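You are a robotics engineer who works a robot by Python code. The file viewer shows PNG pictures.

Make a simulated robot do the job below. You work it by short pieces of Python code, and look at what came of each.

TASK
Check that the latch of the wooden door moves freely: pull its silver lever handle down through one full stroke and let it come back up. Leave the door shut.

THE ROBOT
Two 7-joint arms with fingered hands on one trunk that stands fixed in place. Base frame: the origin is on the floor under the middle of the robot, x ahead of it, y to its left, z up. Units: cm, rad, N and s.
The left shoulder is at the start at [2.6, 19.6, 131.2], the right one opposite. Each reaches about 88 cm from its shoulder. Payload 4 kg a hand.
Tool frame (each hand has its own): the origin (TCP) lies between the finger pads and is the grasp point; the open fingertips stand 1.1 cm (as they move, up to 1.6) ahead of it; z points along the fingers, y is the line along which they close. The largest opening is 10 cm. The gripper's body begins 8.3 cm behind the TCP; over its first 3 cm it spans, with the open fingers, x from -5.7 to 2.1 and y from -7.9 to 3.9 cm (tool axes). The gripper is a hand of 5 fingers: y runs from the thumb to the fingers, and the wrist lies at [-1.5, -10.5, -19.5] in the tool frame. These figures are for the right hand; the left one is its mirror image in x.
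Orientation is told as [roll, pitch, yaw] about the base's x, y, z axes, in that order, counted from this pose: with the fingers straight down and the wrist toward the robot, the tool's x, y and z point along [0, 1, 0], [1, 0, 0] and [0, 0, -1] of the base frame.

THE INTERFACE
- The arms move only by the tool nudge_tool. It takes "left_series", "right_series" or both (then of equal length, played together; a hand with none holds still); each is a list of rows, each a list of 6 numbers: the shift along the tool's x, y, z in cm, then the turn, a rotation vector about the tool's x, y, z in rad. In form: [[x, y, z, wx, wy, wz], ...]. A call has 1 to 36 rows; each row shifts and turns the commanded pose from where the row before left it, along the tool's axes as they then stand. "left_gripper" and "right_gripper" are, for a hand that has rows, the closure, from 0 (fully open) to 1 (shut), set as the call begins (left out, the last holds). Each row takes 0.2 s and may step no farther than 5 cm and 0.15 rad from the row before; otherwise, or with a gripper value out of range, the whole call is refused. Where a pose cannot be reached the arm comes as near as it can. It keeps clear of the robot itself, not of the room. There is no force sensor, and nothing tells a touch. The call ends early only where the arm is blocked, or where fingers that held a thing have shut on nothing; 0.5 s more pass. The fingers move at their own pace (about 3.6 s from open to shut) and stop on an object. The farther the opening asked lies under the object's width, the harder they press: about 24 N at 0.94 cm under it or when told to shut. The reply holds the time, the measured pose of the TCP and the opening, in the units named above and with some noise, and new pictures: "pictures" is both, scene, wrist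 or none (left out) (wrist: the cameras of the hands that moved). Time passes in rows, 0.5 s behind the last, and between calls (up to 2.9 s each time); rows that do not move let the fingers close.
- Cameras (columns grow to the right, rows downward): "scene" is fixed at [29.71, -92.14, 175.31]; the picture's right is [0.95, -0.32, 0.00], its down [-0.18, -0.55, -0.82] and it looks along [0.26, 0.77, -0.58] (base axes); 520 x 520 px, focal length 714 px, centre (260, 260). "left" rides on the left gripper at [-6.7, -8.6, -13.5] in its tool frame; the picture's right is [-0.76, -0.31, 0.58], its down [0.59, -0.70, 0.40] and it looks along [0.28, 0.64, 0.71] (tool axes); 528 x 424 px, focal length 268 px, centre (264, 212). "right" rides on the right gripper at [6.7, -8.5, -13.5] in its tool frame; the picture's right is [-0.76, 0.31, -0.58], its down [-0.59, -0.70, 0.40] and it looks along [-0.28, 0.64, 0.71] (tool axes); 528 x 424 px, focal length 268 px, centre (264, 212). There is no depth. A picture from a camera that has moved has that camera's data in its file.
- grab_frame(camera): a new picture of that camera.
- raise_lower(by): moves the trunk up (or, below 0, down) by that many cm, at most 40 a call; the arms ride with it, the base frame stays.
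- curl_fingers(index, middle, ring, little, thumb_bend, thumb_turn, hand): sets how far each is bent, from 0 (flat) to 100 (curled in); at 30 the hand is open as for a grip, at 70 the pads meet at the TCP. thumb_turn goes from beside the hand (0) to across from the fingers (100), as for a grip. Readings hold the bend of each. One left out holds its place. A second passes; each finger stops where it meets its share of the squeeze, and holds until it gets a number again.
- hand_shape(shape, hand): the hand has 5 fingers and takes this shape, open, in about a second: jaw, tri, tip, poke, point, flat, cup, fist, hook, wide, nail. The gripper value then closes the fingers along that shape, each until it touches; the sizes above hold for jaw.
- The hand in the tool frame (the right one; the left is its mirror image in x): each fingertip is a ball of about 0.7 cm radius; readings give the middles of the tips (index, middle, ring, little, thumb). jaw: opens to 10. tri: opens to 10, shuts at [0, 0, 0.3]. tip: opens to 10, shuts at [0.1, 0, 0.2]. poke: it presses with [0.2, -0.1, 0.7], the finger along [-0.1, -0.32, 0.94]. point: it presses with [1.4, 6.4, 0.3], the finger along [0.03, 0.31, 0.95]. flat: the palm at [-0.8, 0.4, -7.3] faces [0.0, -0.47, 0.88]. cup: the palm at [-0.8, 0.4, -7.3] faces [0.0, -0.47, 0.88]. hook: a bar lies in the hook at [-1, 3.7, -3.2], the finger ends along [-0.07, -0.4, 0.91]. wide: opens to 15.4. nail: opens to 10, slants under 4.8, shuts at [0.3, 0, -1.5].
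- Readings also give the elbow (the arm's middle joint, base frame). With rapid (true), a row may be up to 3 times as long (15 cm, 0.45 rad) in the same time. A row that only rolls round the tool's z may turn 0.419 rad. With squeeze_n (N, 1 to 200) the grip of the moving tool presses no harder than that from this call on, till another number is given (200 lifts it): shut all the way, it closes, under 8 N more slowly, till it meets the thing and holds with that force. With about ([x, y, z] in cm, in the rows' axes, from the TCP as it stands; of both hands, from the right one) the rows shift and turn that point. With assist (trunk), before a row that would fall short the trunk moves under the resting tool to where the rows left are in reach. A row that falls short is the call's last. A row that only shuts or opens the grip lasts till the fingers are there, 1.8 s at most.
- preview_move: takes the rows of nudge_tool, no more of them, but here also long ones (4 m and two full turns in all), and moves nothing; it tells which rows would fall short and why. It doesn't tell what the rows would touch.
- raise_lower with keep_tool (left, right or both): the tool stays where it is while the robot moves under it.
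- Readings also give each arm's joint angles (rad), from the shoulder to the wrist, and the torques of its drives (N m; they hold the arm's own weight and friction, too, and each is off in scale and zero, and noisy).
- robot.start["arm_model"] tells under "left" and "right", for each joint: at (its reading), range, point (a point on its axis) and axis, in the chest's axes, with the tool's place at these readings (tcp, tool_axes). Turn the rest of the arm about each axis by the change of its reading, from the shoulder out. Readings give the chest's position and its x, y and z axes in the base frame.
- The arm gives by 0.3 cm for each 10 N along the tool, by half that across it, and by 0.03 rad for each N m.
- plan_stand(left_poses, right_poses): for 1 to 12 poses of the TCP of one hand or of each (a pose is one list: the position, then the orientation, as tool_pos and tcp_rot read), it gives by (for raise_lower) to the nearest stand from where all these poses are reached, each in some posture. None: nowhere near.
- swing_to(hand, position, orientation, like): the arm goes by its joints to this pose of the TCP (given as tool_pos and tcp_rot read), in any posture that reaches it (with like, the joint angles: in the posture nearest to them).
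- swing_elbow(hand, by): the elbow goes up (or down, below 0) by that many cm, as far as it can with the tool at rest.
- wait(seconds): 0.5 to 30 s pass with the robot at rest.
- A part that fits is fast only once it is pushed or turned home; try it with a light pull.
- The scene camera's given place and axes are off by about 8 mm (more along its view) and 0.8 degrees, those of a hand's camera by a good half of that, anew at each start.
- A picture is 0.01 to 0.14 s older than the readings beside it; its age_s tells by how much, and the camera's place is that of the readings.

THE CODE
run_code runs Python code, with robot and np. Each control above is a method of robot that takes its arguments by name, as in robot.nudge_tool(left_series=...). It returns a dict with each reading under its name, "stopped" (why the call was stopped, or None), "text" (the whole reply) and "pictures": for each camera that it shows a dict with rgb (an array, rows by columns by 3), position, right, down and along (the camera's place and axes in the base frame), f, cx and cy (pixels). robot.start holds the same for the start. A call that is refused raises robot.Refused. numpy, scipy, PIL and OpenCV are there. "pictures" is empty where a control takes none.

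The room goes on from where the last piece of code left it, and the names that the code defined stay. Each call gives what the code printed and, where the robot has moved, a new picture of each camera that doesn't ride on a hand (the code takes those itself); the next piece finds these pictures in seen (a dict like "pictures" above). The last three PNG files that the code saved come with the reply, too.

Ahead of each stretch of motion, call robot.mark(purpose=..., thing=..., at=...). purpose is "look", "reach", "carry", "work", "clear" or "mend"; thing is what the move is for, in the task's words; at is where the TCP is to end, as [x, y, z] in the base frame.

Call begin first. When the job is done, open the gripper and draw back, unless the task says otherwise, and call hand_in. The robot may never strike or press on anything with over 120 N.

Request:
begin()

```text
The code runs in /workdir/runs/start0.
time_s: 0.0
left_tool_pos: [51.76, 5.48, 122.47]
left_tcp_rot: [-0.001, 0.0, -0.001]
left_width: 9.96
left_shape: jaw
left_bend: [30.0, 30.0, 30.0, 30.0, 30.0, 98.0]
left_fingertips: [[-0.65, 5.52, 0.01], [1.17, 5.72, 0.39], [2.77, 5.75, -0.03], [4.28, 5.34, -2.17], [-0.12, -5.84, 0.32]]
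left_joint angles: [1.243, 0.394, -0.803, 1.953, 0.749, -2.011, 0.997]
left_joint torques: [20.45, -2.77, 5.17, 2.99, -0.65, 0.63, 0.66]
left_elbow: [33.78, 30.62, 121.82]
right_tool_pos: [40.86, -30.12, 114.54]
right_tcp_rot: [0.0, 0.0, 0.0]
right_width: 9.97
right_shape: jaw
right_bend: [30.0, 30.0, 30.0, 30.0, 30.0, 98.0]
right_fingertips: [[0.58, 5.49, 0.0], [-1.13, 5.74, 0.43], [-2.81, 5.67, -0.08], [-4.3, 5.25, -2.14], [-0.1, -5.78, 0.36]]
right_joint angles: [0.429, 1.349, -0.208, 2.377, 1.094, -1.431, 0.836]
right_joint torques: [8.36, 9.81, 6.98, 0.26, -0.54, 0.52, -0.12]
right_elbow: [8.68, -52.92, 125.03]
trunk travel left (down, up): [-50.9, 23.8]
chest position: [0.6, -0.04, 131.15]
chest axes: [[0.9998, -0.0004, -0.019], [0.0004, 1.0, 0.0001], [0.019, -0.0001, 0.9998]]
at 0 s; pictures: scene
```

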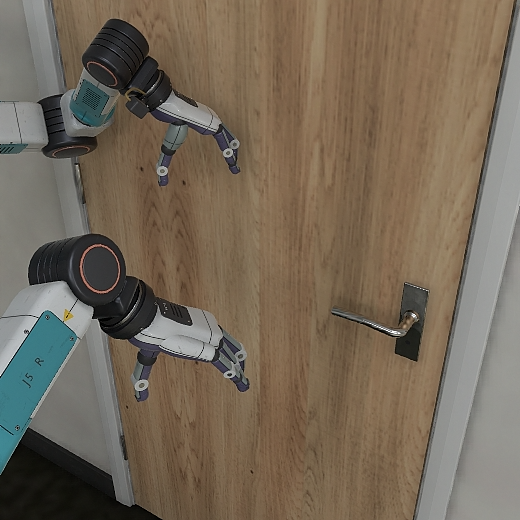

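```python
from PIL import Image
import json
print(robot.start.keys())
print(robot.start['arm_model'])
P={}
for c in ['scene','left','right']:
    r=robot.grab_frame(camera=c)
    p=r['pictures'][c]; P[c]=p
    print(c,{k:v for k,v in p.items() if k!='rgb'})
    im=Image.fromarray(np.array(p['rgb']).astype('uint8'))
    im.resize((im.width*2,im.height*2),Image.LANCZOS).save(f'{c}0.png')
```

```text
dict_keys(['stopped', 'text', 'time_s', 'left_tool_pos', 'left_tcp_rot', 'left_width', 'left_shape', 'left_bend', 'left_fingertips', 'left_joint angles', 'left_joint torques', 'left_elbow', 'right_tool_pos', 'right_tcp_rot', 'right_width', 'right_shape', 'right_bend', 'right_fingertips', 'right_joint angles', 'right_joint torques', 'right_elbow', 'trunk travel left (down, up)', 'chest position', 'chest axes', 'pictures', 'arm_model'])
{'left': {'at': [1.2418, 0.39375, -0.80338, 1.95285, 0.74892, -2.0101, 0.99641], 'range': [[-1.15192, 2.96706], [-0.40143, 2.56563], [-2.56563, 2.56563], [0.03491, 2.51327], [-2.86234, 2.86234], [-2.00713, 2.00713], [-3.00197, 3.00197]], 'point': [[1.95, 12.53, 0.03], [1.95, 19.63, 0.03], [10.95, 23.58, -3.04], [33.42, 30.78, -8.47], [37.7, 23.4, -2.2], [40.39, 7.04, 11.55], [43.78, 7.04, 7.22]], 'axis': [[0.0, -1.0, 0.0001], [0.3227, 0.0001, 0.9465], [-0.8741, -0.3836, 0.298], [0.0199, -0.6412, -0.7671], [-0.1245, 0.7597, -0.6382], [-0.6608, -0.5433, -0.5178], [-0.6169, 0.0003, 0.787]], 'slides': [False, False, False, False, False, False, False], 'tcp': [51.27, 5.53, -7.74], 'tool_axes': [[0.0002, 1.0, -0.0003], [0.9998, -0.0002, 0.0191], [0.0191, -0.0003, -0.9998]]}, 'right': {'at': [0.42918, 1.34949, -0.20839, 2.37661, 1.09485, -1.43065, 0.83654], 'range': [[-1.15192, 2.96706], [-0.40143, 2.56563], [-2.56563, 2.56563], [0.03491, 2.51327], [-2.86234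, 2.86234], [-2.00713, 2.00713], [-3.00197, 3.00197]], 'point': [[1.95, -12.51, 0.03], [1.95, -19.61, 0.03], [2.89, -29.65, -2.02], [8.05, -52.95, -6.14], [16.54, -47.45, -3.03], [29.65, -31.61, 3.41], [33.04, -31.61, -0.92]], 'axis': [[0.0, -1.0, 0.0001], [-0.9092, 0.0, -0.4164], [0.0914, -0.9756, -0.1995], [-0.2093, -0.2147, 0.954], [0.6082, 0.7353, 0.299], [0.5847, -0.6697, 0.4579], [0.6166, 0.0001, -0.7873]], 'slides': [False, False, False, False, False, False, False], 'tcp': [40.53, -30.11, -15.89], 'tool_axes': [[-0.0004, 1.0, -0.0002], [0.9998, 0.0004, 0.0187], [0.0187, -0.0002, -0.9998]]}}
scene {'position': array([ 29.71, -92.14, 175.31]), 'right': array([ 0.9474, -0.3199,  0.    ]), 'down': array([-0.1847, -0.547 , -0.8165]), 'along': array([ 0.2612,  0.7736, -0.5774]), 'f': 714.3, 'cx': 260.0, 'cy': 260.0, 'age_s': 0.097}
left {'position': array([ 43.23,  -1.02, 135.94]), 'right': array([-0.3079, -0.757 , -0.5763]), 'down': array([-0.7035,  0.589 , -0.3977]), 'along': array([ 0.6405,  0.2829, -0.7139]), 'f': 267.7, 'cx': 264.0, 'cy': 212.0, 'age_s': 0.045}
right {'position': array([ 32.42, -23.59, 127.95]), 'right': array([ 0.3064, -0.7567,  0.5774]), 'down': array([-0.7031, -0.5889, -0.3986]), 'along': array([ 0.6417, -0.2839, -0.7125]), 'f': 267.7, 'cx': 264.0, 'cy': 212.0, 'age_s': 0.033}
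at 0 s; pictures: scene0.png, left0.png, right0.png
```

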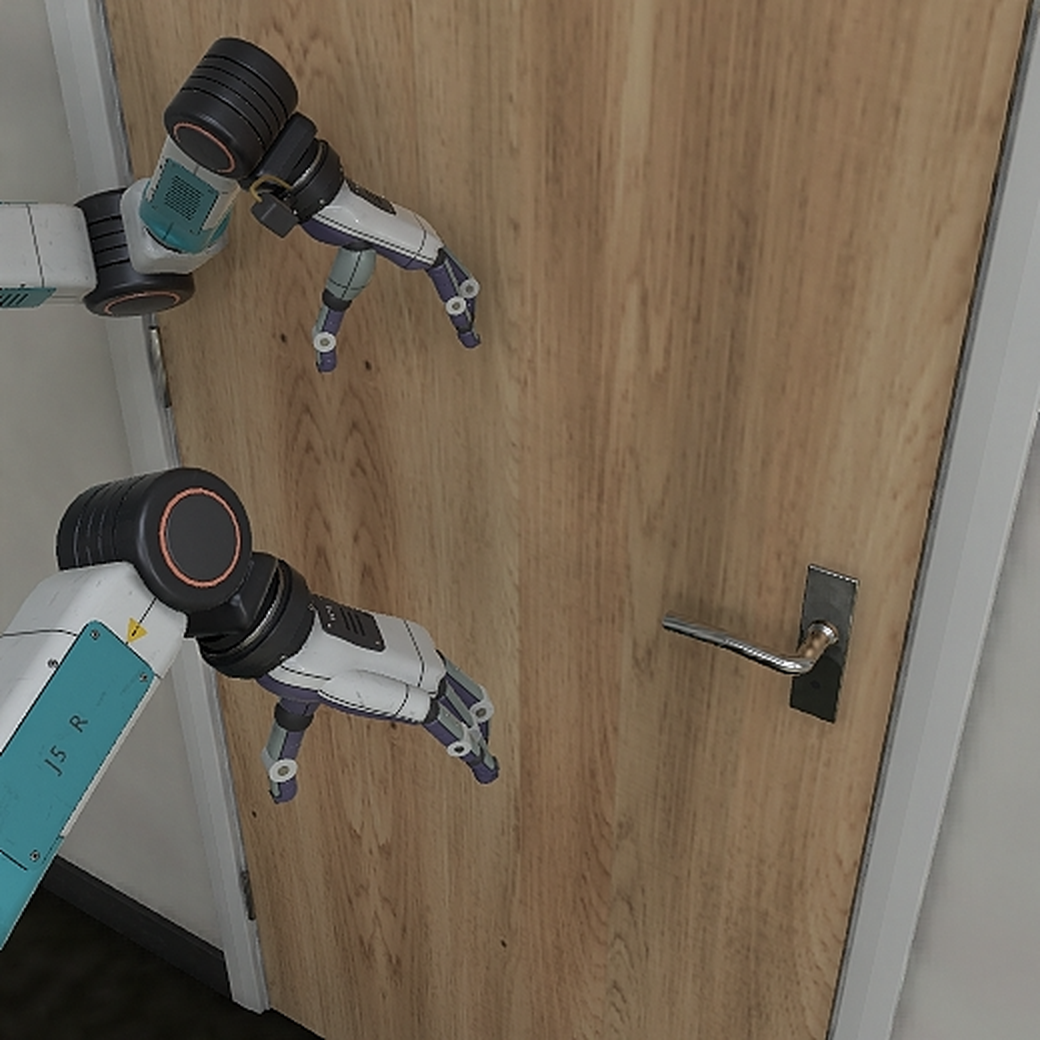

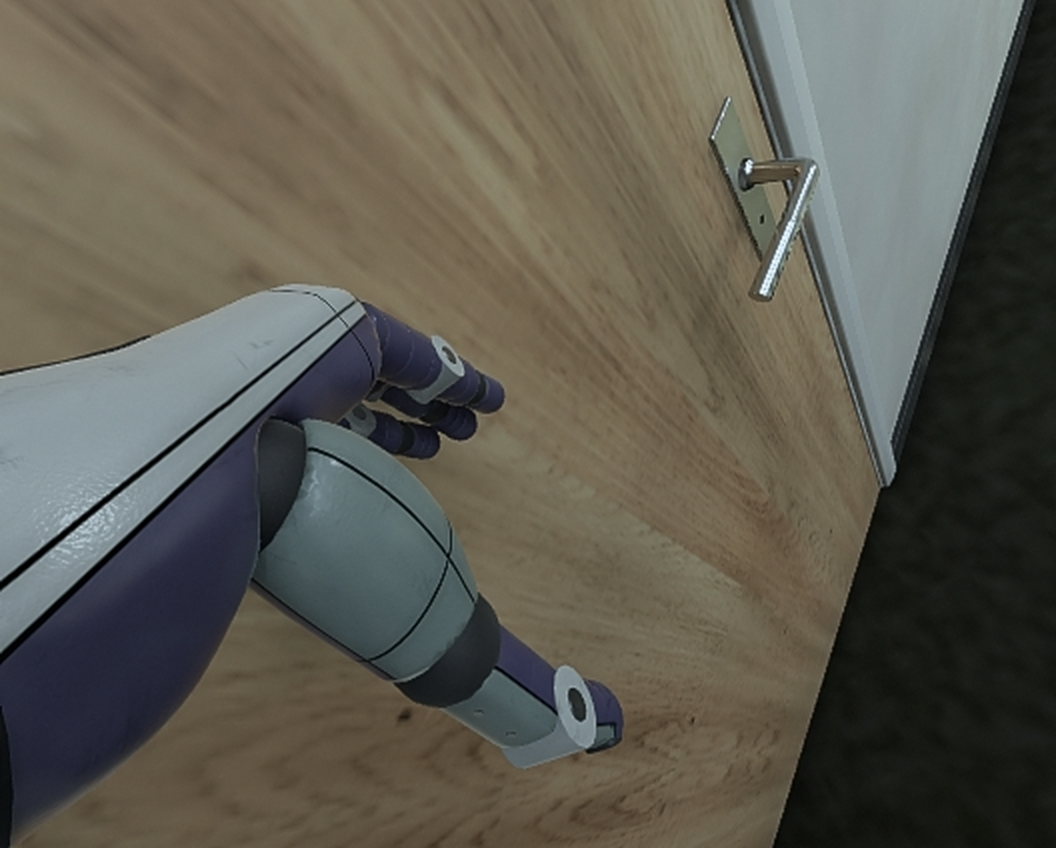

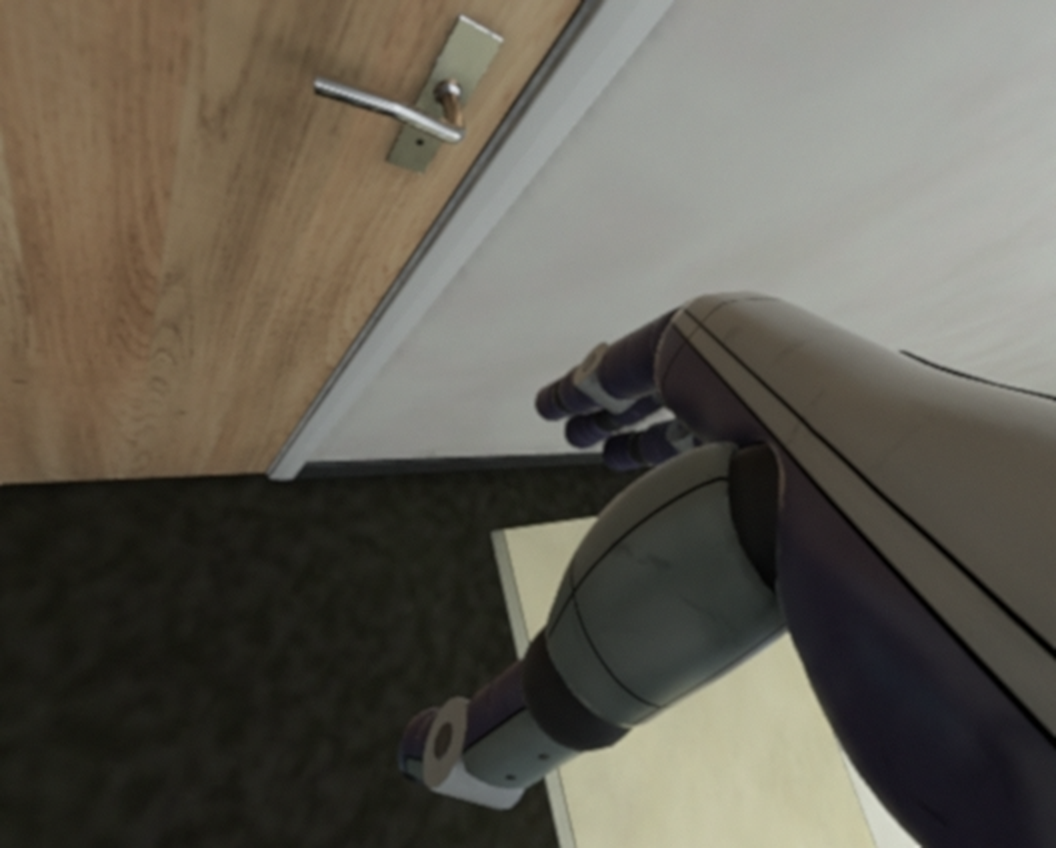

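```python
def crop(p,box,s,name):
    im=Image.fromarray(np.array(p['rgb']).astype('uint8')).crop(box)
    im=im.resize((im.width*s,im.height*s),Image.BICUBIC); im.save(name)
crop(P['scene'],(320,270,440,370),8,'a.png')
crop(P['left'],(330,40,440,160),8,'b.png')
crop(P['right'],(145,0,265,100),8,'c.png')
```

```text
at 0 s; pictures: a.png, b.png, c.png
```

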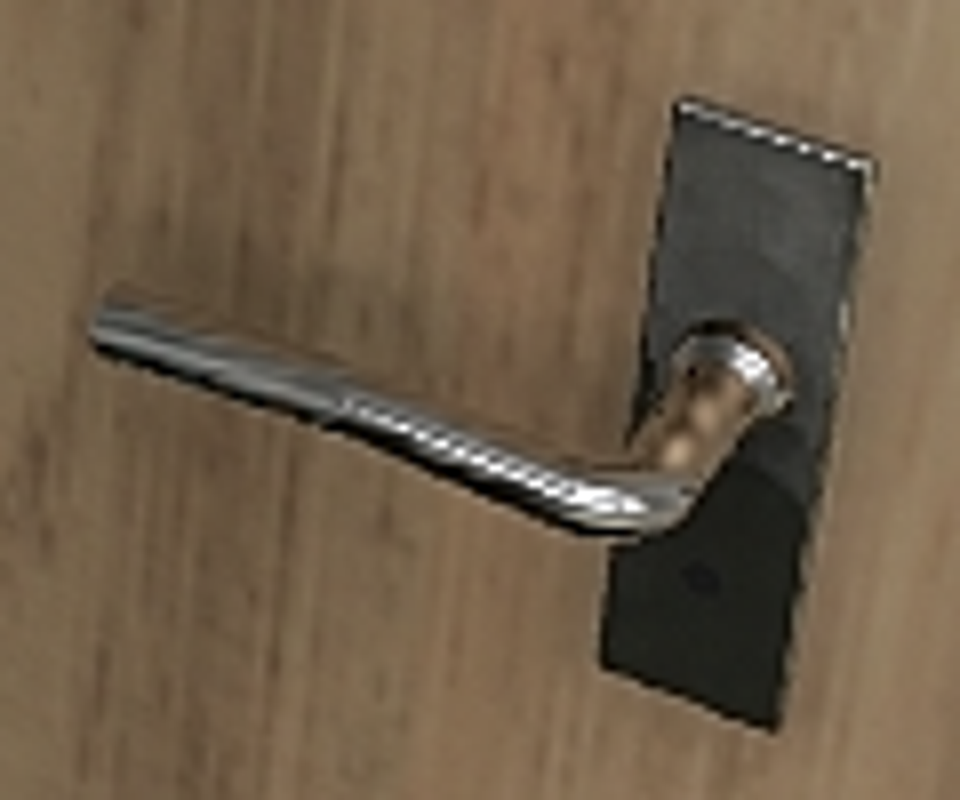

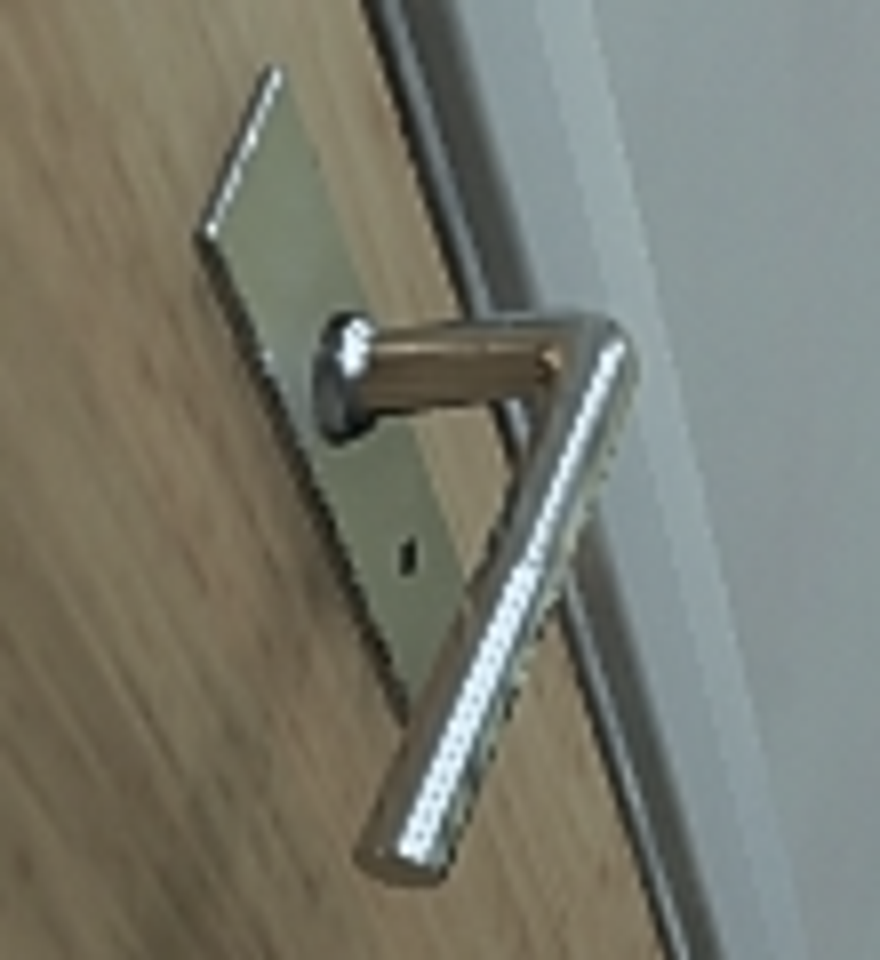

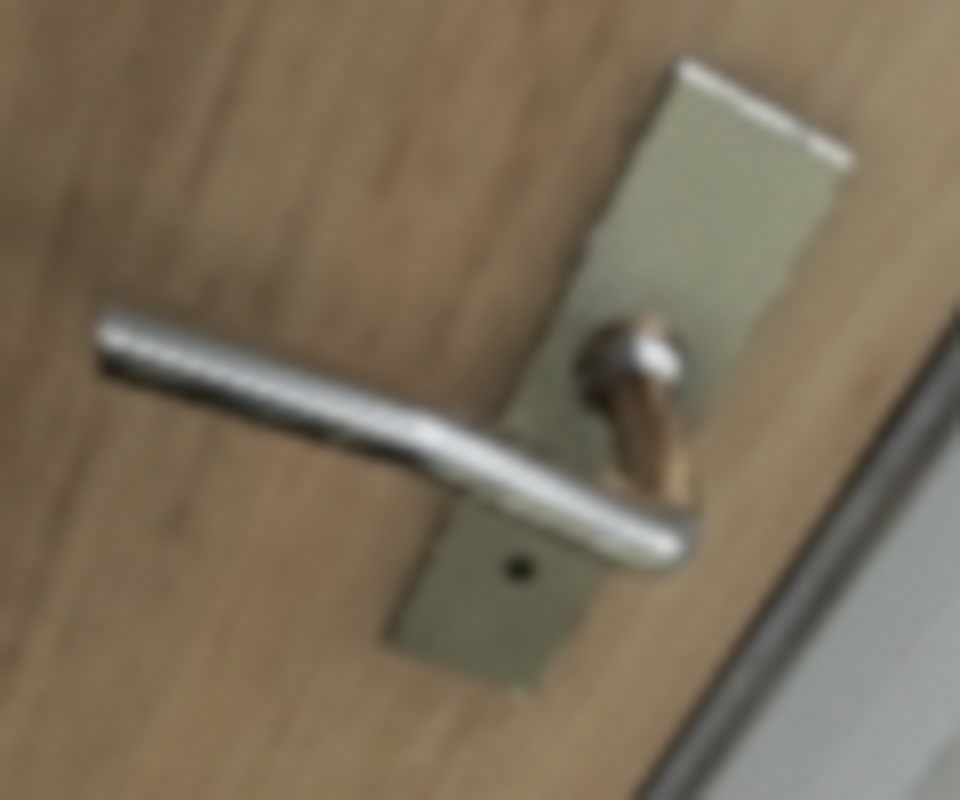

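```python
def ray(p,uv):
    d=p['along']+p['right']*(uv[0]-p['cx'])/p['f']+p['down']*(uv[1]-p['cy'])/p['f']
    return np.array(p['position']),d/np.linalg.norm(d)
def proj(p,X):
    d=np.array(X)-p['position']; z=d@p['along']
    return np.array([p['cx']+p['f']*(d@p['right'])/z,p['cy']+p['f']*(d@p['down'])/z])
def tri(obs):
    A=np.zeros((3,3));b=np.zeros(3)
    for p,uv in obs:
        o,d=ray(p,uv);M=np.eye(3)-np.outer(d,d);A+=M;b+=M@o
    X=np.linalg.solve(A,b)
    return X,[np.round(proj(p,X)-uv,1) for p,uv in obs]
S=lambda x,y:(P['scene'],np.array([320+x/8,270+y/8]))
L=lambda x,y:(P['left'],np.array([330+x/8,40+y/8]))
R=lambda x,y:(P['right'],np.array([145+x/8,y/8]))
pts={'TL':[S(680,104),L(207,237),R(682,64)],
'TR':[S(872,166),L(279,68),R(852,162)],
'BL':[S(601,662),R(390,645)],
'BR':[S(777,732),R(538,692)],
'key':[S(701,577),L(408,556),R(519,568)],
'base':[S(733,372),L(342,378),R(632,362)],
'tip':[S(100,316),L(400,865),R(102,342)],
'elb':[S(655,500),L(595,352),R(668,540)],
'mid':[S(345,395),L(515,580),R(428,437)]}
for k,o in pts.items():
    X,e=tri(o);print(k,X.round(2),e, tri(o[1:])[0].round(2) if len(o)==3 else '')
def onz(p,uv,z=0):
    o,d=ray(p,uv);return o+d*(z-o[2])/d[2]
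for c,uv in [('right',(0,242.5)),('right',(133,236.5)),('left',(440,243)),('left',(387,423)),('scene',(135,504)),('scene',(161,519)),('right',(246,266))]:
    print(c,onz(P[c],uv).round(1))
```

```text
TL [ 80.85 -12.95 106.95] [array([-0.3, -3.9]), array([-0.4,  0.4]), array([0.5, 5.2])] [ 79.8  -12.72 107.85]
TR [ 83.35 -16.17 107.03] [array([-0.2, -3.5]), array([-0.4,  0.2]), array([0.2, 4.3])] [ 82.35 -15.89 107.83]
BL [ 81.21 -12.82  91.48] [array([ 0.6, -2.6]), array([-0.1,  2.5])] 
BR [ 83.7  -16.03  91.59] [array([ 0.7, -2.9]), array([-0.2,  2.6])] 
key [ 82.06 -14.59  95.19] [array([ 0. , -2.7]), array([-0.5,  0.5]), array([0.7, 3. ])] [ 81.13 -14.39  96.19]
base [ 81.95 -14.63 101.  ] [array([-0.2, -3.6]), array([-0.7,  0.1]), array([0.4, 4.5])] [ 80.76 -14.37 102.11]
tip [ 70.69  -8.49 100.38] [array([ 0.1, -2.2]), array([-0.1,  1.1]), array([1.5, 2.8])] [ 70.26  -8.42 101.01]
elb [ 78.37 -17.75 100.7 ] [array([-1.3, -1.7]), array([-2.2, -0.2]), array([1.1, 3.5])] [ 77.04 -17.44 101.77]
mid [ 73.89 -13.39 101.37] [array([ 0.2, -2.7]), array([-0.2,  0.4]), array([0.5, 3.2])] [ 73.36 -13.24 102.05]
right [57.4 14.5  0. ]
right [ 85.4 -19.6   0. ]
left [ 85.8 -18.5   0. ]
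left [37.4 41.   0. ]
scene [36.3 39.4  0. ]
scene [42.3 32.2  0. ]
right [106.1 -77.7   0. ]
at 0 s; pictures: none, as the robot has not moved
```

```python
from scipy.spatial.transform import Rotation as Rot
from PIL import ImageDraw
R0=np.array([[0,1,0],[1,0,0],[0,0,-1.]]).T
def toolR(rpy): return Rot.from_euler('xyz',rpy).as_matrix()@R0
def rpy_of(Rm): return Rot.from_matrix(Rm@R0.T).as_euler('xyz')
def tips(r,h): return np.array(r[h+'_tool_pos'])+np.array(r[h+'_fingertips'])@toolR(r[h+'_tcp_rot']).T
def over(p,box,s,Xs,name):
    im=Image.fromarray(np.array(p['rgb']).astype('uint8')).crop(box)
    im=im.resize((im.width*s,im.height*s),Image.BICUBIC);d=ImageDraw.Draw(im)
    for X,rad in Xs:
        u=(proj(p,X)-box[:2])*s; rr=max(2,rad*p['f']/((X-p['position'])@p['along'])*s)
        d.ellipse([u[0]-rr,u[1]-rr,u[0]+rr,u[1]+rr],outline='red')
    im.save(name)
st=robot.start
over(P['scene'],(120,320,270,420),7,[(x,.7) for x in tips(st,'right')],'a.png')
over(P['scene'],(140,110,260,200),8,[(x,.7) for x in tips(st,'left')],'b.png')
over(P['right'],(180,160,360,420),4,[(x,.7) for x in tips(st,'right')],'c.png')
```

```text
at 0 s; pictures: a.png, b.png, c.png
```

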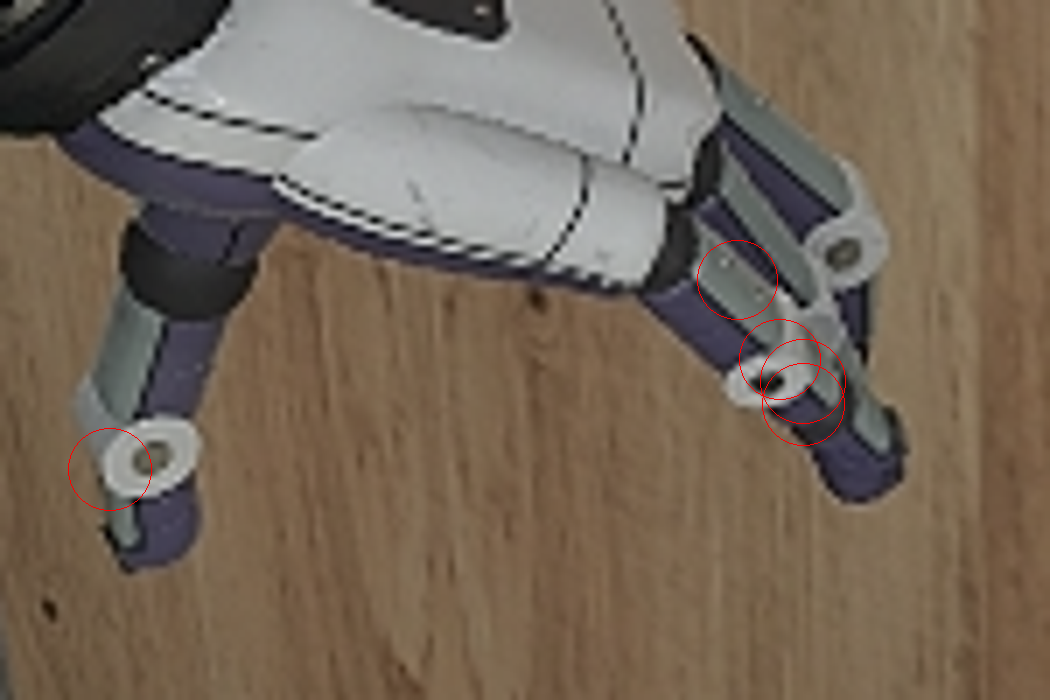

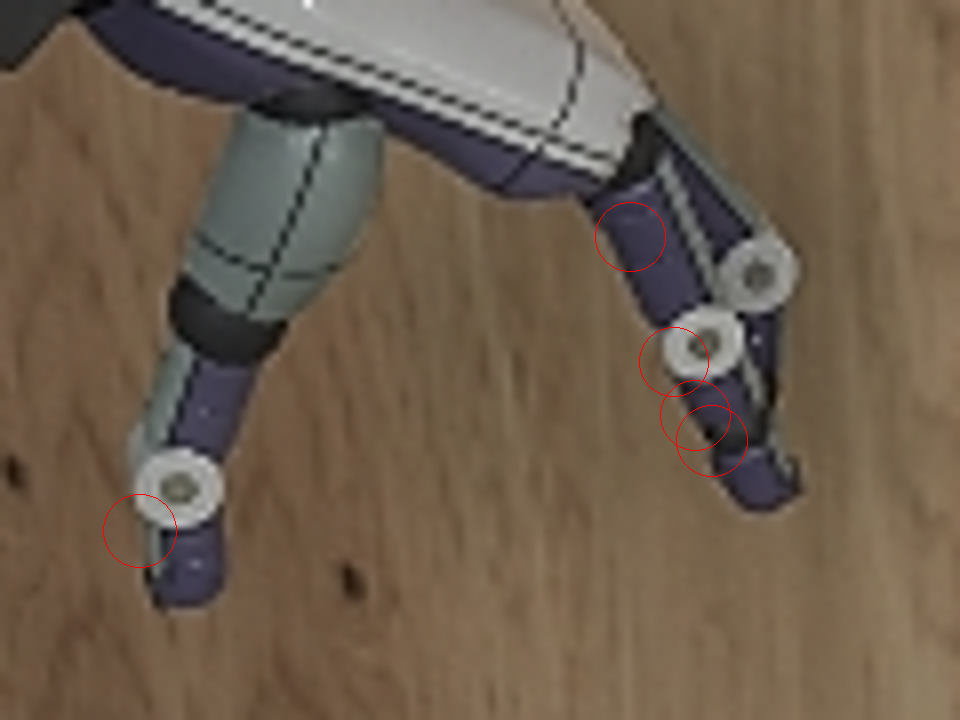

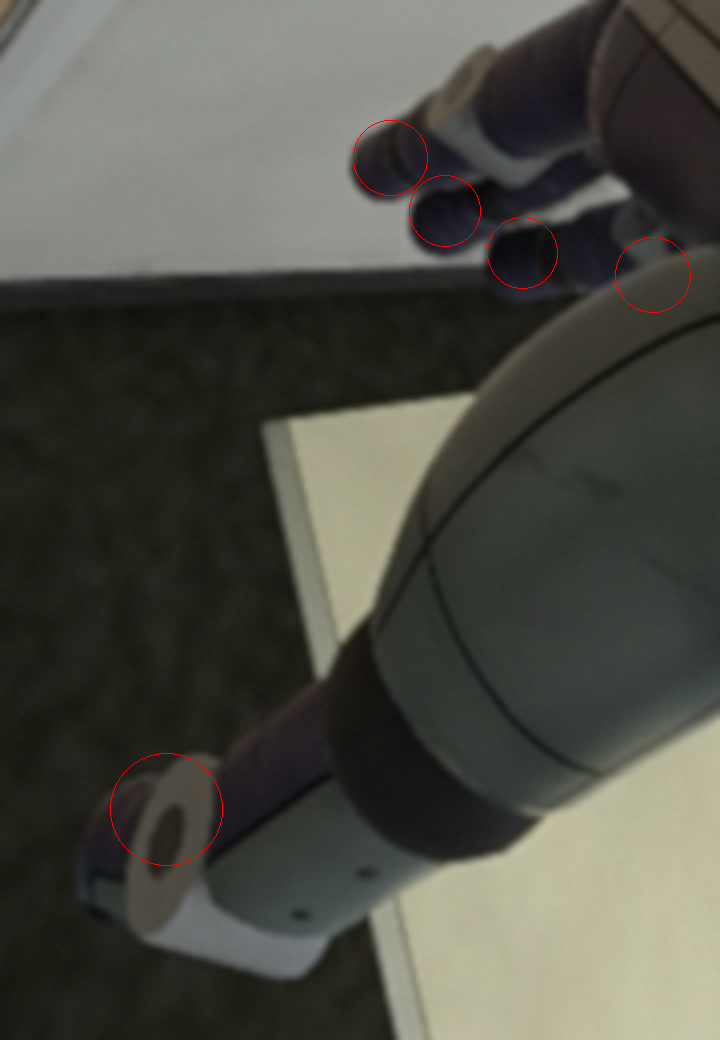

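```python
from scipy.optimize import least_squares
def adj(p,e):
    M=np.array([p['right'],p['down'],p['along']]).T
    M2=M@Rot.from_rotvec(e[3:]).as_matrix()
    q=dict(p);q['position']=p['position']+M@e[:3];q['right'],q['down'],q['along']=M2.T
    return q
for c in P: P[c]['cam']=c
tr,tl=tips(st,'right'),tips(st,'left')
print([((proj(P['scene'],x)-[120,320])*7).round() for x in tr])
known=[(P['scene'],np.array([120+157/7,320+522/7]),tr[4]),(P['scene'],np.array([120+860/7,320+462/7]),tr[2]),
(P['scene'],np.array([140+188/8,110+570/8]),tl[4]),(P['scene'],np.array([140+762/8,110+478/8]),tl[0]),
(P['right'],np.array([180+387/4,160+163/4]),tr[0]),(P['right'],np.array([180+444/4,160+219/4]),tr[1]),(P['right'],np.array([180+521/4,160+262/4]),tr[2]),
(P['left'],np.array([243,197.5]),tl[0]),(P['left'],np.array([229.5,211.5]),tl[1]),(P['left'],np.array([211,221]),tl[2])]
cams=['scene','left','right']
floorpts=[(P['right'],(0,242.5)),(P['right'],(133,236.5)),(P['left'],(440,243)),(P['left'],(387,423)),(P['scene'],(135,504)),(P['scene'],(161,519))]
def model(v):
    B=v[:3];yaw=v[3];n=np.array([np.cos(yaw),np.sin(yaw),0]);l=np.array([-np.sin(yaw),np.cos(yaw),0]);u=np.array([0,0,1.])
    w,ht,hb,hk,de,lt,dt,zt,lm,dm,zm,le=v[4:16]
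    return dict(base=B-0.2*n,TL=B+l*w+u*ht,TR=B-l*w+u*ht,BL=B+l*w-u*hb,BR=B-l*w-u*hb,key=B-u*hk,elb=B-n*de+l*le,tip=B+l*lt-n*dt+u*zt,mid=B+l*lm-n*dm+u*zm),B,n,l
def res(x):
    E={c:x[6*i:6*i+6] for i,c in enumerate(cams)};v=x[18:]
    M,B,n,l=model(v);r=[]
    for c in cams:
        s=1 if c=='scene' else .6
        r+=list(E[c][:3]/(np.array([.6,.6,1.])*s))+list(E[c][3:]/(0.011*s))
    for k,o in pts.items():
        for p,uv in o: r+=list((proj(adj(p,E[p['cam']]),M[k])-uv)/(1.5 if k in('elb','mid') else 0.6))
    for p,uv,X in known: r+=list((proj(adj(p,E[p['cam']]),X)-uv)/1.5)
    for p,uv in floorpts:
        X=onz(adj(p,E[p['cam']]),uv,0.8); r.append(((X-B)@n-0.5)/0.5)
    return np.array(r)
x0=np.r_[np.zeros(18),81.3,-14.5,101.5,.68,2,6,9.5,6,5,12,5,0,6,5,0,0]
sol=least_squares(res,x0);x=sol.x
np.set_printoptions(suppress=True,precision=3,linewidth=150)
print(x[:18].reshape(3,6));print(x[18:]);print(np.sqrt(np.diag(np.linalg.inv(sol.jac.T@sol.jac)))[18:]);print(sol.fun.round(1))
M,B,n,l=model(x[18:]);print(M)
```

```text
[array([738., 280.]), array([780., 360.]), array([804., 405.]), array([803., 381.]), array([110., 470.])]
[[-0.516 -0.314  0.907  0.005 -0.005 -0.002]
 [ 0.574  0.011 -0.488 -0.     0.001 -0.006]
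 [ 0.163 -0.284  0.267 -0.007 -0.005  0.006]]
[ 80.428 -14.762 102.247   0.683   1.986   5.788   8.894   5.648   4.961  11.573   5.047  -0.422   5.95    5.563   0.453  -0.007]
[0.254 0.163 0.196 0.007 0.034 0.081 0.107 0.105 0.173 0.099 0.122 0.126 0.17  0.217 0.231 0.16 ]
[-0.9 -0.5  0.9  0.5 -0.4 -0.1  1.6  0.  -0.8 -0.   0.2 -0.9  0.5 -0.8  0.4 -1.1 -0.8  0.9 -0.3 -0.6  0.2 -0.4 -0.   0.6 -0.2  0.3 -0.2 -0.  -0.1
 -0.3 -0.5 -0.3 -0.6 -0.1 -0.2 -0.4 -0.2  0.3  0.8  0.2 -1.1  0.7  0.3 -0.2  0.2 -0.3 -0.3 -0.6  0.4  1.8  0.9  0.9  1.1  0.7 -0.1 -1.5 -1.4  0.2
 -0.7 -0.9  0.9 -0.3  0.3  0.1  0.3  0.  -0.3 -0.3 -0.3  0.  -0.5 -0.4  0.1  0.   0.2  0.2  0.1  0.2 -0.1 -0.3  0.2 -0.4  0.4  0.2 -0.1  0.1  0.4
 -0.2 -0.  -0.4  0.5 -0.2 -0.1  0.2]
{'base': array([ 80.273, -14.888, 102.247]), 'TL': array([ 79.175, -13.222, 108.035]), 'TR': array([ 81.681, -16.302, 108.035]), 'BL': array([ 79.175, -13.222,  93.353]), 'BR': array([ 81.681, -16.302,  93.353]), 'key': array([ 80.428, -14.762,  96.6  ]), 'elb': array([ 76.584, -17.899, 102.247]), 'tip': array([ 69.21 ,  -8.969, 101.825]), 'mid': array([ 72.358, -13.657, 102.7  ])}
at 0 s; pictures: none, as the robot has not moved
```

```python
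up=np.array([0,0,1.])
def graspR(t,n=n,l=l):
    z=n*np.cos(t)-up*np.sin(t); x=l; y=np.cross(z,x)
    return np.array([x,y,z]).T
def rows_from(poses,p0,Rm0):
    rows=[]
    for p,Rm in poses:
        rows.append([float(a) for a in np.r_[Rm0.T@(p-p0),Rot.from_matrix(Rm0.T@Rm).as_rotvec()]]);p0,Rm0=p,Rm
    return rows
def interp(p0,Rm0,p1,Rm1,N,ease=True):
    w=Rot.from_matrix(Rm0.T@Rm1).as_rotvec();out=[]
    for i in range(1,N+1):
        s=i/N
        if ease: s=0.5*s+0.5*(3*s*s-2*s**3)
        out.append((p0+(p1-p0)*s,Rm0@Rot.from_rotvec(w*s).as_matrix()))
    return out
def arc(G,RG,a,B,n):
    Q=Rot.from_rotvec(-n*a).as_matrix();return B+Q@(G-B),Q@RG
p0=np.array(st['right_tool_pos']);Rm0=toolR(st['right_tcp_rot'])
G=B+l*8.8-n*5.3+up*0.05
print(G, arc(G,Rm0,.7,B,n)[0])
for t in [0,0.2,0.35,0.5]:
    RG=graspR(t);pre=G-RG[:,2]*7
    poses=interp(p0,Rm0,pre,RG,16)+interp(pre,RG,G,RG,3)+[arc(G,RG,a,B,n) for a in np.arange(.1,1.11,.1)]
    r=robot.preview_move(right_series=rows_from(poses,p0,Rm0))
    print(t,r['text'])
```

```text
[ 70.763 -11.28  102.297] [ 72.049 -12.861  96.616]
0 right hand would fall short: row 19, 20, 21, 22, 23, 24, 25, 26, 27, 28, 29, 30 (row 19: the arm is stretched; short by 1.1 cm and 0.0 rad; the last pose is in reach with the trunk moved by -30.0 cm; with assist the robot looks for a place from which the rows are in reach)
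right fingertips at the last pose, as now bent (base frame): [[70.4, -11.0, 96.4], [71.1, -11.2, 98.0], [71.3, -12.0, 99.5], [70.3, -14.2, 100.7], [77.2, -18.8, 91.8]]
0.2 right hand would fall short: row 23, 24, 25, 26, 27, 28, 29, 30 (row 23: the arm is stretched; short by 0.5 cm and 0.052 rad; the last pose is in reach with the trunk moved by -20.0 cm; with assist the robot looks for a place from which the rows are in reach)
right fingertips at the last pose, as now bent (base frame): [[71.3, -10.4, 96.4], [72.1, -10.6, 97.9], [72.2, -11.4, 99.5], [71.0, -13.3, 100.8], [76.2, -19.5, 91.9]]
0.35 right hand would fall short: row 27, 28, 29, 30 (row 27: the arm is stretched; short by 0.5 cm and 0.035 rad; the last pose is in reach with the trunk moved by -15.0 cm; with assist the robot looks for a place from which the rows are in reach)
right fingertips at the last pose, as now bent (base frame): [[72.1, -10.0, 96.2], [72.9, -10.3, 97.8], [73.0, -11.1, 99.3], [71.6, -12.7, 100.8], [75.5, -19.9, 91.9]]
0.5 every row is in reach
right fingertips at the last pose, as now bent (base frame): [[72.9, -9.8, 96.1], [73.7, -10.1, 97.6], [73.8, -10.8, 99.2], [72.3, -12.1, 100.9], [74.7, -20.2, 92.1]]
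at 0 s; pictures: scene
```

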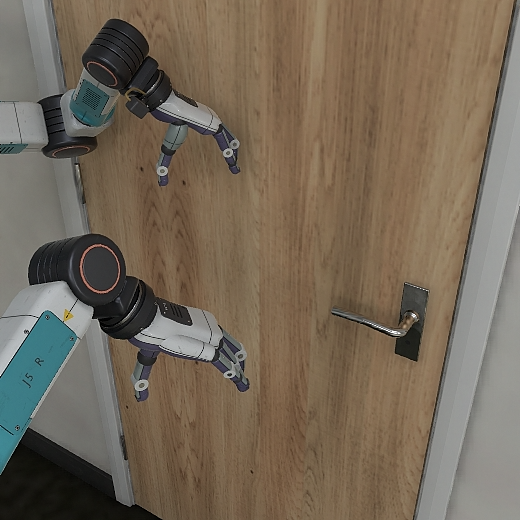

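```python
T=0.52
RG=graspR(T);pre=G-RG[:,2]*7
rows=rows_from(interp(p0,Rm0,pre,RG,13),p0,Rm0)
print(np.abs(np.linalg.norm(np.array(rows)[:,:3],axis=1)).max(),np.linalg.norm(np.array(rows)[:,3:],axis=1).max())
robot.mark(purpose='reach',thing='silver lever handle',at=[float(a) for a in G])
r1=robot.nudge_tool(right_series=rows,right_gripper=0.45,pictures='both')
cp,cR=pre,RG
print(r1['text'])
E={c:x[6*i:6*i+6] for i,c in enumerate(cams)}
def show(r,tag=''):
    marks=[(v,.1) for v in M.values()]+[(t_,.7) for t_ in tips(r,'right')]
    over(adj(r['pictures']['right'],E['right']),(0,0,528,424),2,marks,'a.png')
    over(adj(r['pictures']['scene'],E['scene']),(260,240,440,400),6,marks,'b.png')
show(r1)
```

```text
2.9391845302556736 0.11866002979773292
time_s: 3.1
left_tool_pos: [51.76, 5.49, 122.47]
left_tcp_rot: [-0.001, 0.0, -0.001]
left_width: 9.96
left_shape: jaw
left_bend: [30.0, 30.0, 30.0, 30.0, 30.0, 98.0]
left_fingertips: [[-0.65, 5.52, 0.01], [1.17, 5.72, 0.39], [2.77, 5.75, -0.03], [4.28, 5.34, -2.17], [-0.12, -5.84, 0.32]]
left_joint angles: [1.243, 0.394, -0.803, 1.953, 0.749, -2.011, 0.997]
left_joint torques: [20.8, -2.99, 5.15, 2.71, -0.54, 0.59, 0.7]
left_elbow: [33.95, 30.69, 121.94]
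right_tool_pos: [66.06, -15.09, 105.86]
right_tcp_rot: [-0.002, -1.05, 0.685]
right_width: 5.35
right_shape: jaw
right_bend: [48.0, 48.0, 48.0, 48.0, 49.0, 100.0]
right_fingertips: [[0.59, 3.41, 0.41], [-1.1, 3.46, 0.4], [-2.64, 3.49, 0.12], [-4.27, 3.66, -1.34], [-0.06, -3.49, 0.29]]
right_joint angles: [0.922, 0.848, -1.276, 1.4, 0.834, 0.436, 0.332]
right_joint torques: [16.24, 4.96, 8.04, 2.79, 0.28, 1.0, -0.14]
right_elbow: [22.41, -43.29, 116.97]
right joints allow a turn about the tool's z of: [0.349, -4.363]
trunk travel left (down, up): [-50.9, 23.8]
chest position: [0.6, -0.04, 131.15]
chest axes: [[0.9998, -0.0003, -0.0191], [0.0003, 1.0, 0.0001], [0.0191, -0.0001, 0.9998]]
at 3 s; pictures: scene, a.png, b.png
```

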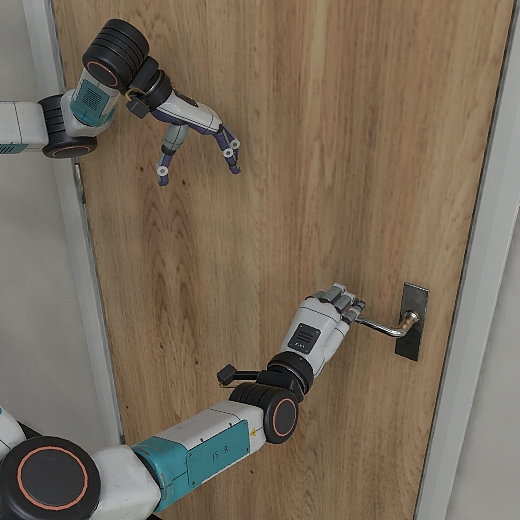

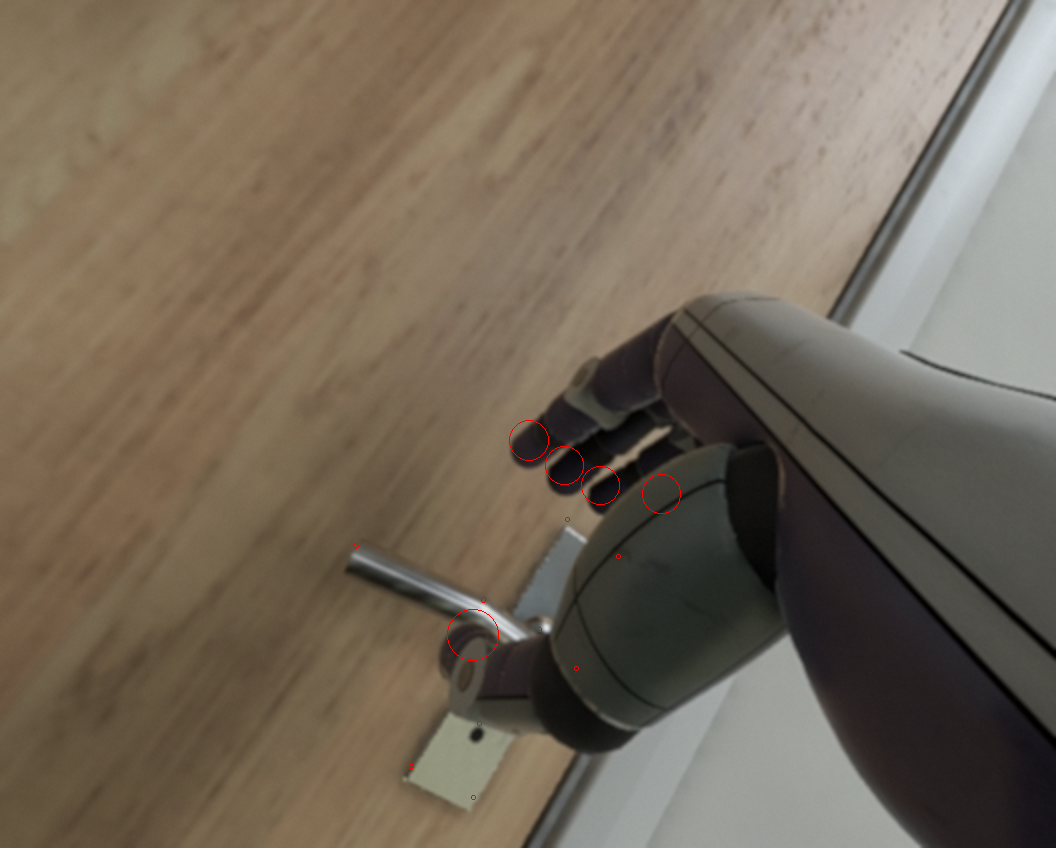

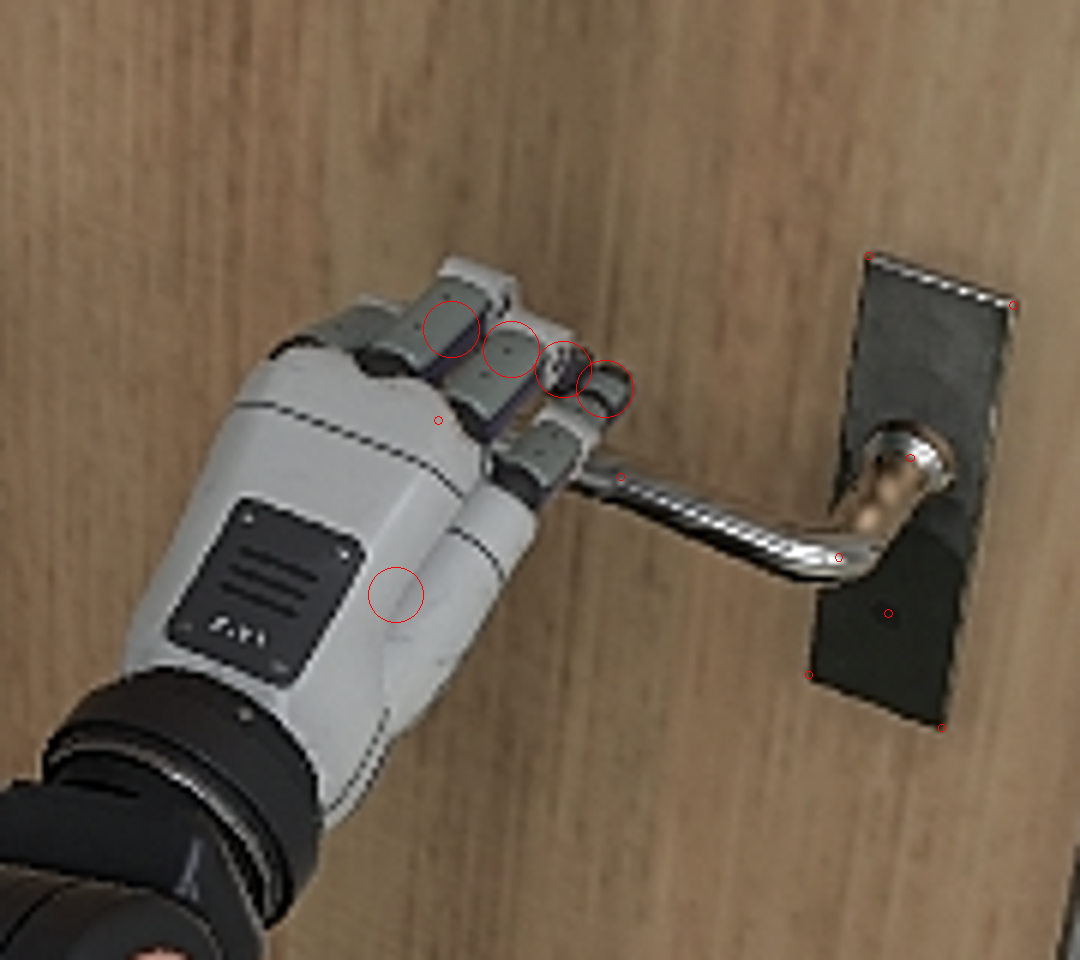

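```python
P1={}
for c in cams:
    r=robot.grab_frame(camera=c);P1[c]=r['pictures'][c];P1[c]['cam']=c
marks=[(v,.05) for v in M.values()]+[(t_,.7) for t_ in tips(r1,'right')]
over(adj(P1['left'],E['left']),(340,30,490,180),7,marks,'a.png')
over(adj(P1['right'],E['right']),(160,200,330,420),5,marks,'b.png')
print({k:v for k,v in P1['right'].items() if k!='rgb'})
print({k:v for k,v in r1['pictures']['right'].items() if k!='rgb'})
print({k:v for k,v in P1['left'].items() if k!='rgb'})
print(r['text'])
```

```text
{'position': array([ 49.63, -20.29, 105.04]), 'right': array([ 0.211, -0.806,  0.554]), 'down': array([ 0.369, -0.459, -0.808]), 'along': array([0.905, 0.375, 0.201]), 'f': 267.7, 'cx': 264.0, 'cy': 212.0, 'age_s': 0.047, 'cam': 'right'}
{'position': array([ 49.63, -20.29, 105.04]), 'right': array([ 0.211, -0.806,  0.554]), 'down': array([ 0.369, -0.459, -0.808]), 'along': array([0.905, 0.375, 0.201]), 'f': 267.7, 'cx': 264.0, 'cy': 212.0, 'age_s': 0.047}
{'position': array([ 43.24,  -1.01, 135.94]), 'right': array([-0.308, -0.757, -0.577]), 'down': array([-0.704,  0.589, -0.397]), 'along': array([ 0.64 ,  0.283, -0.714]), 'f': 267.7, 'cx': 264.0, 'cy': 212.0, 'age_s': 0.026, 'cam': 'left'}
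taken
at 3 s; pictures: a.png, b.png
```

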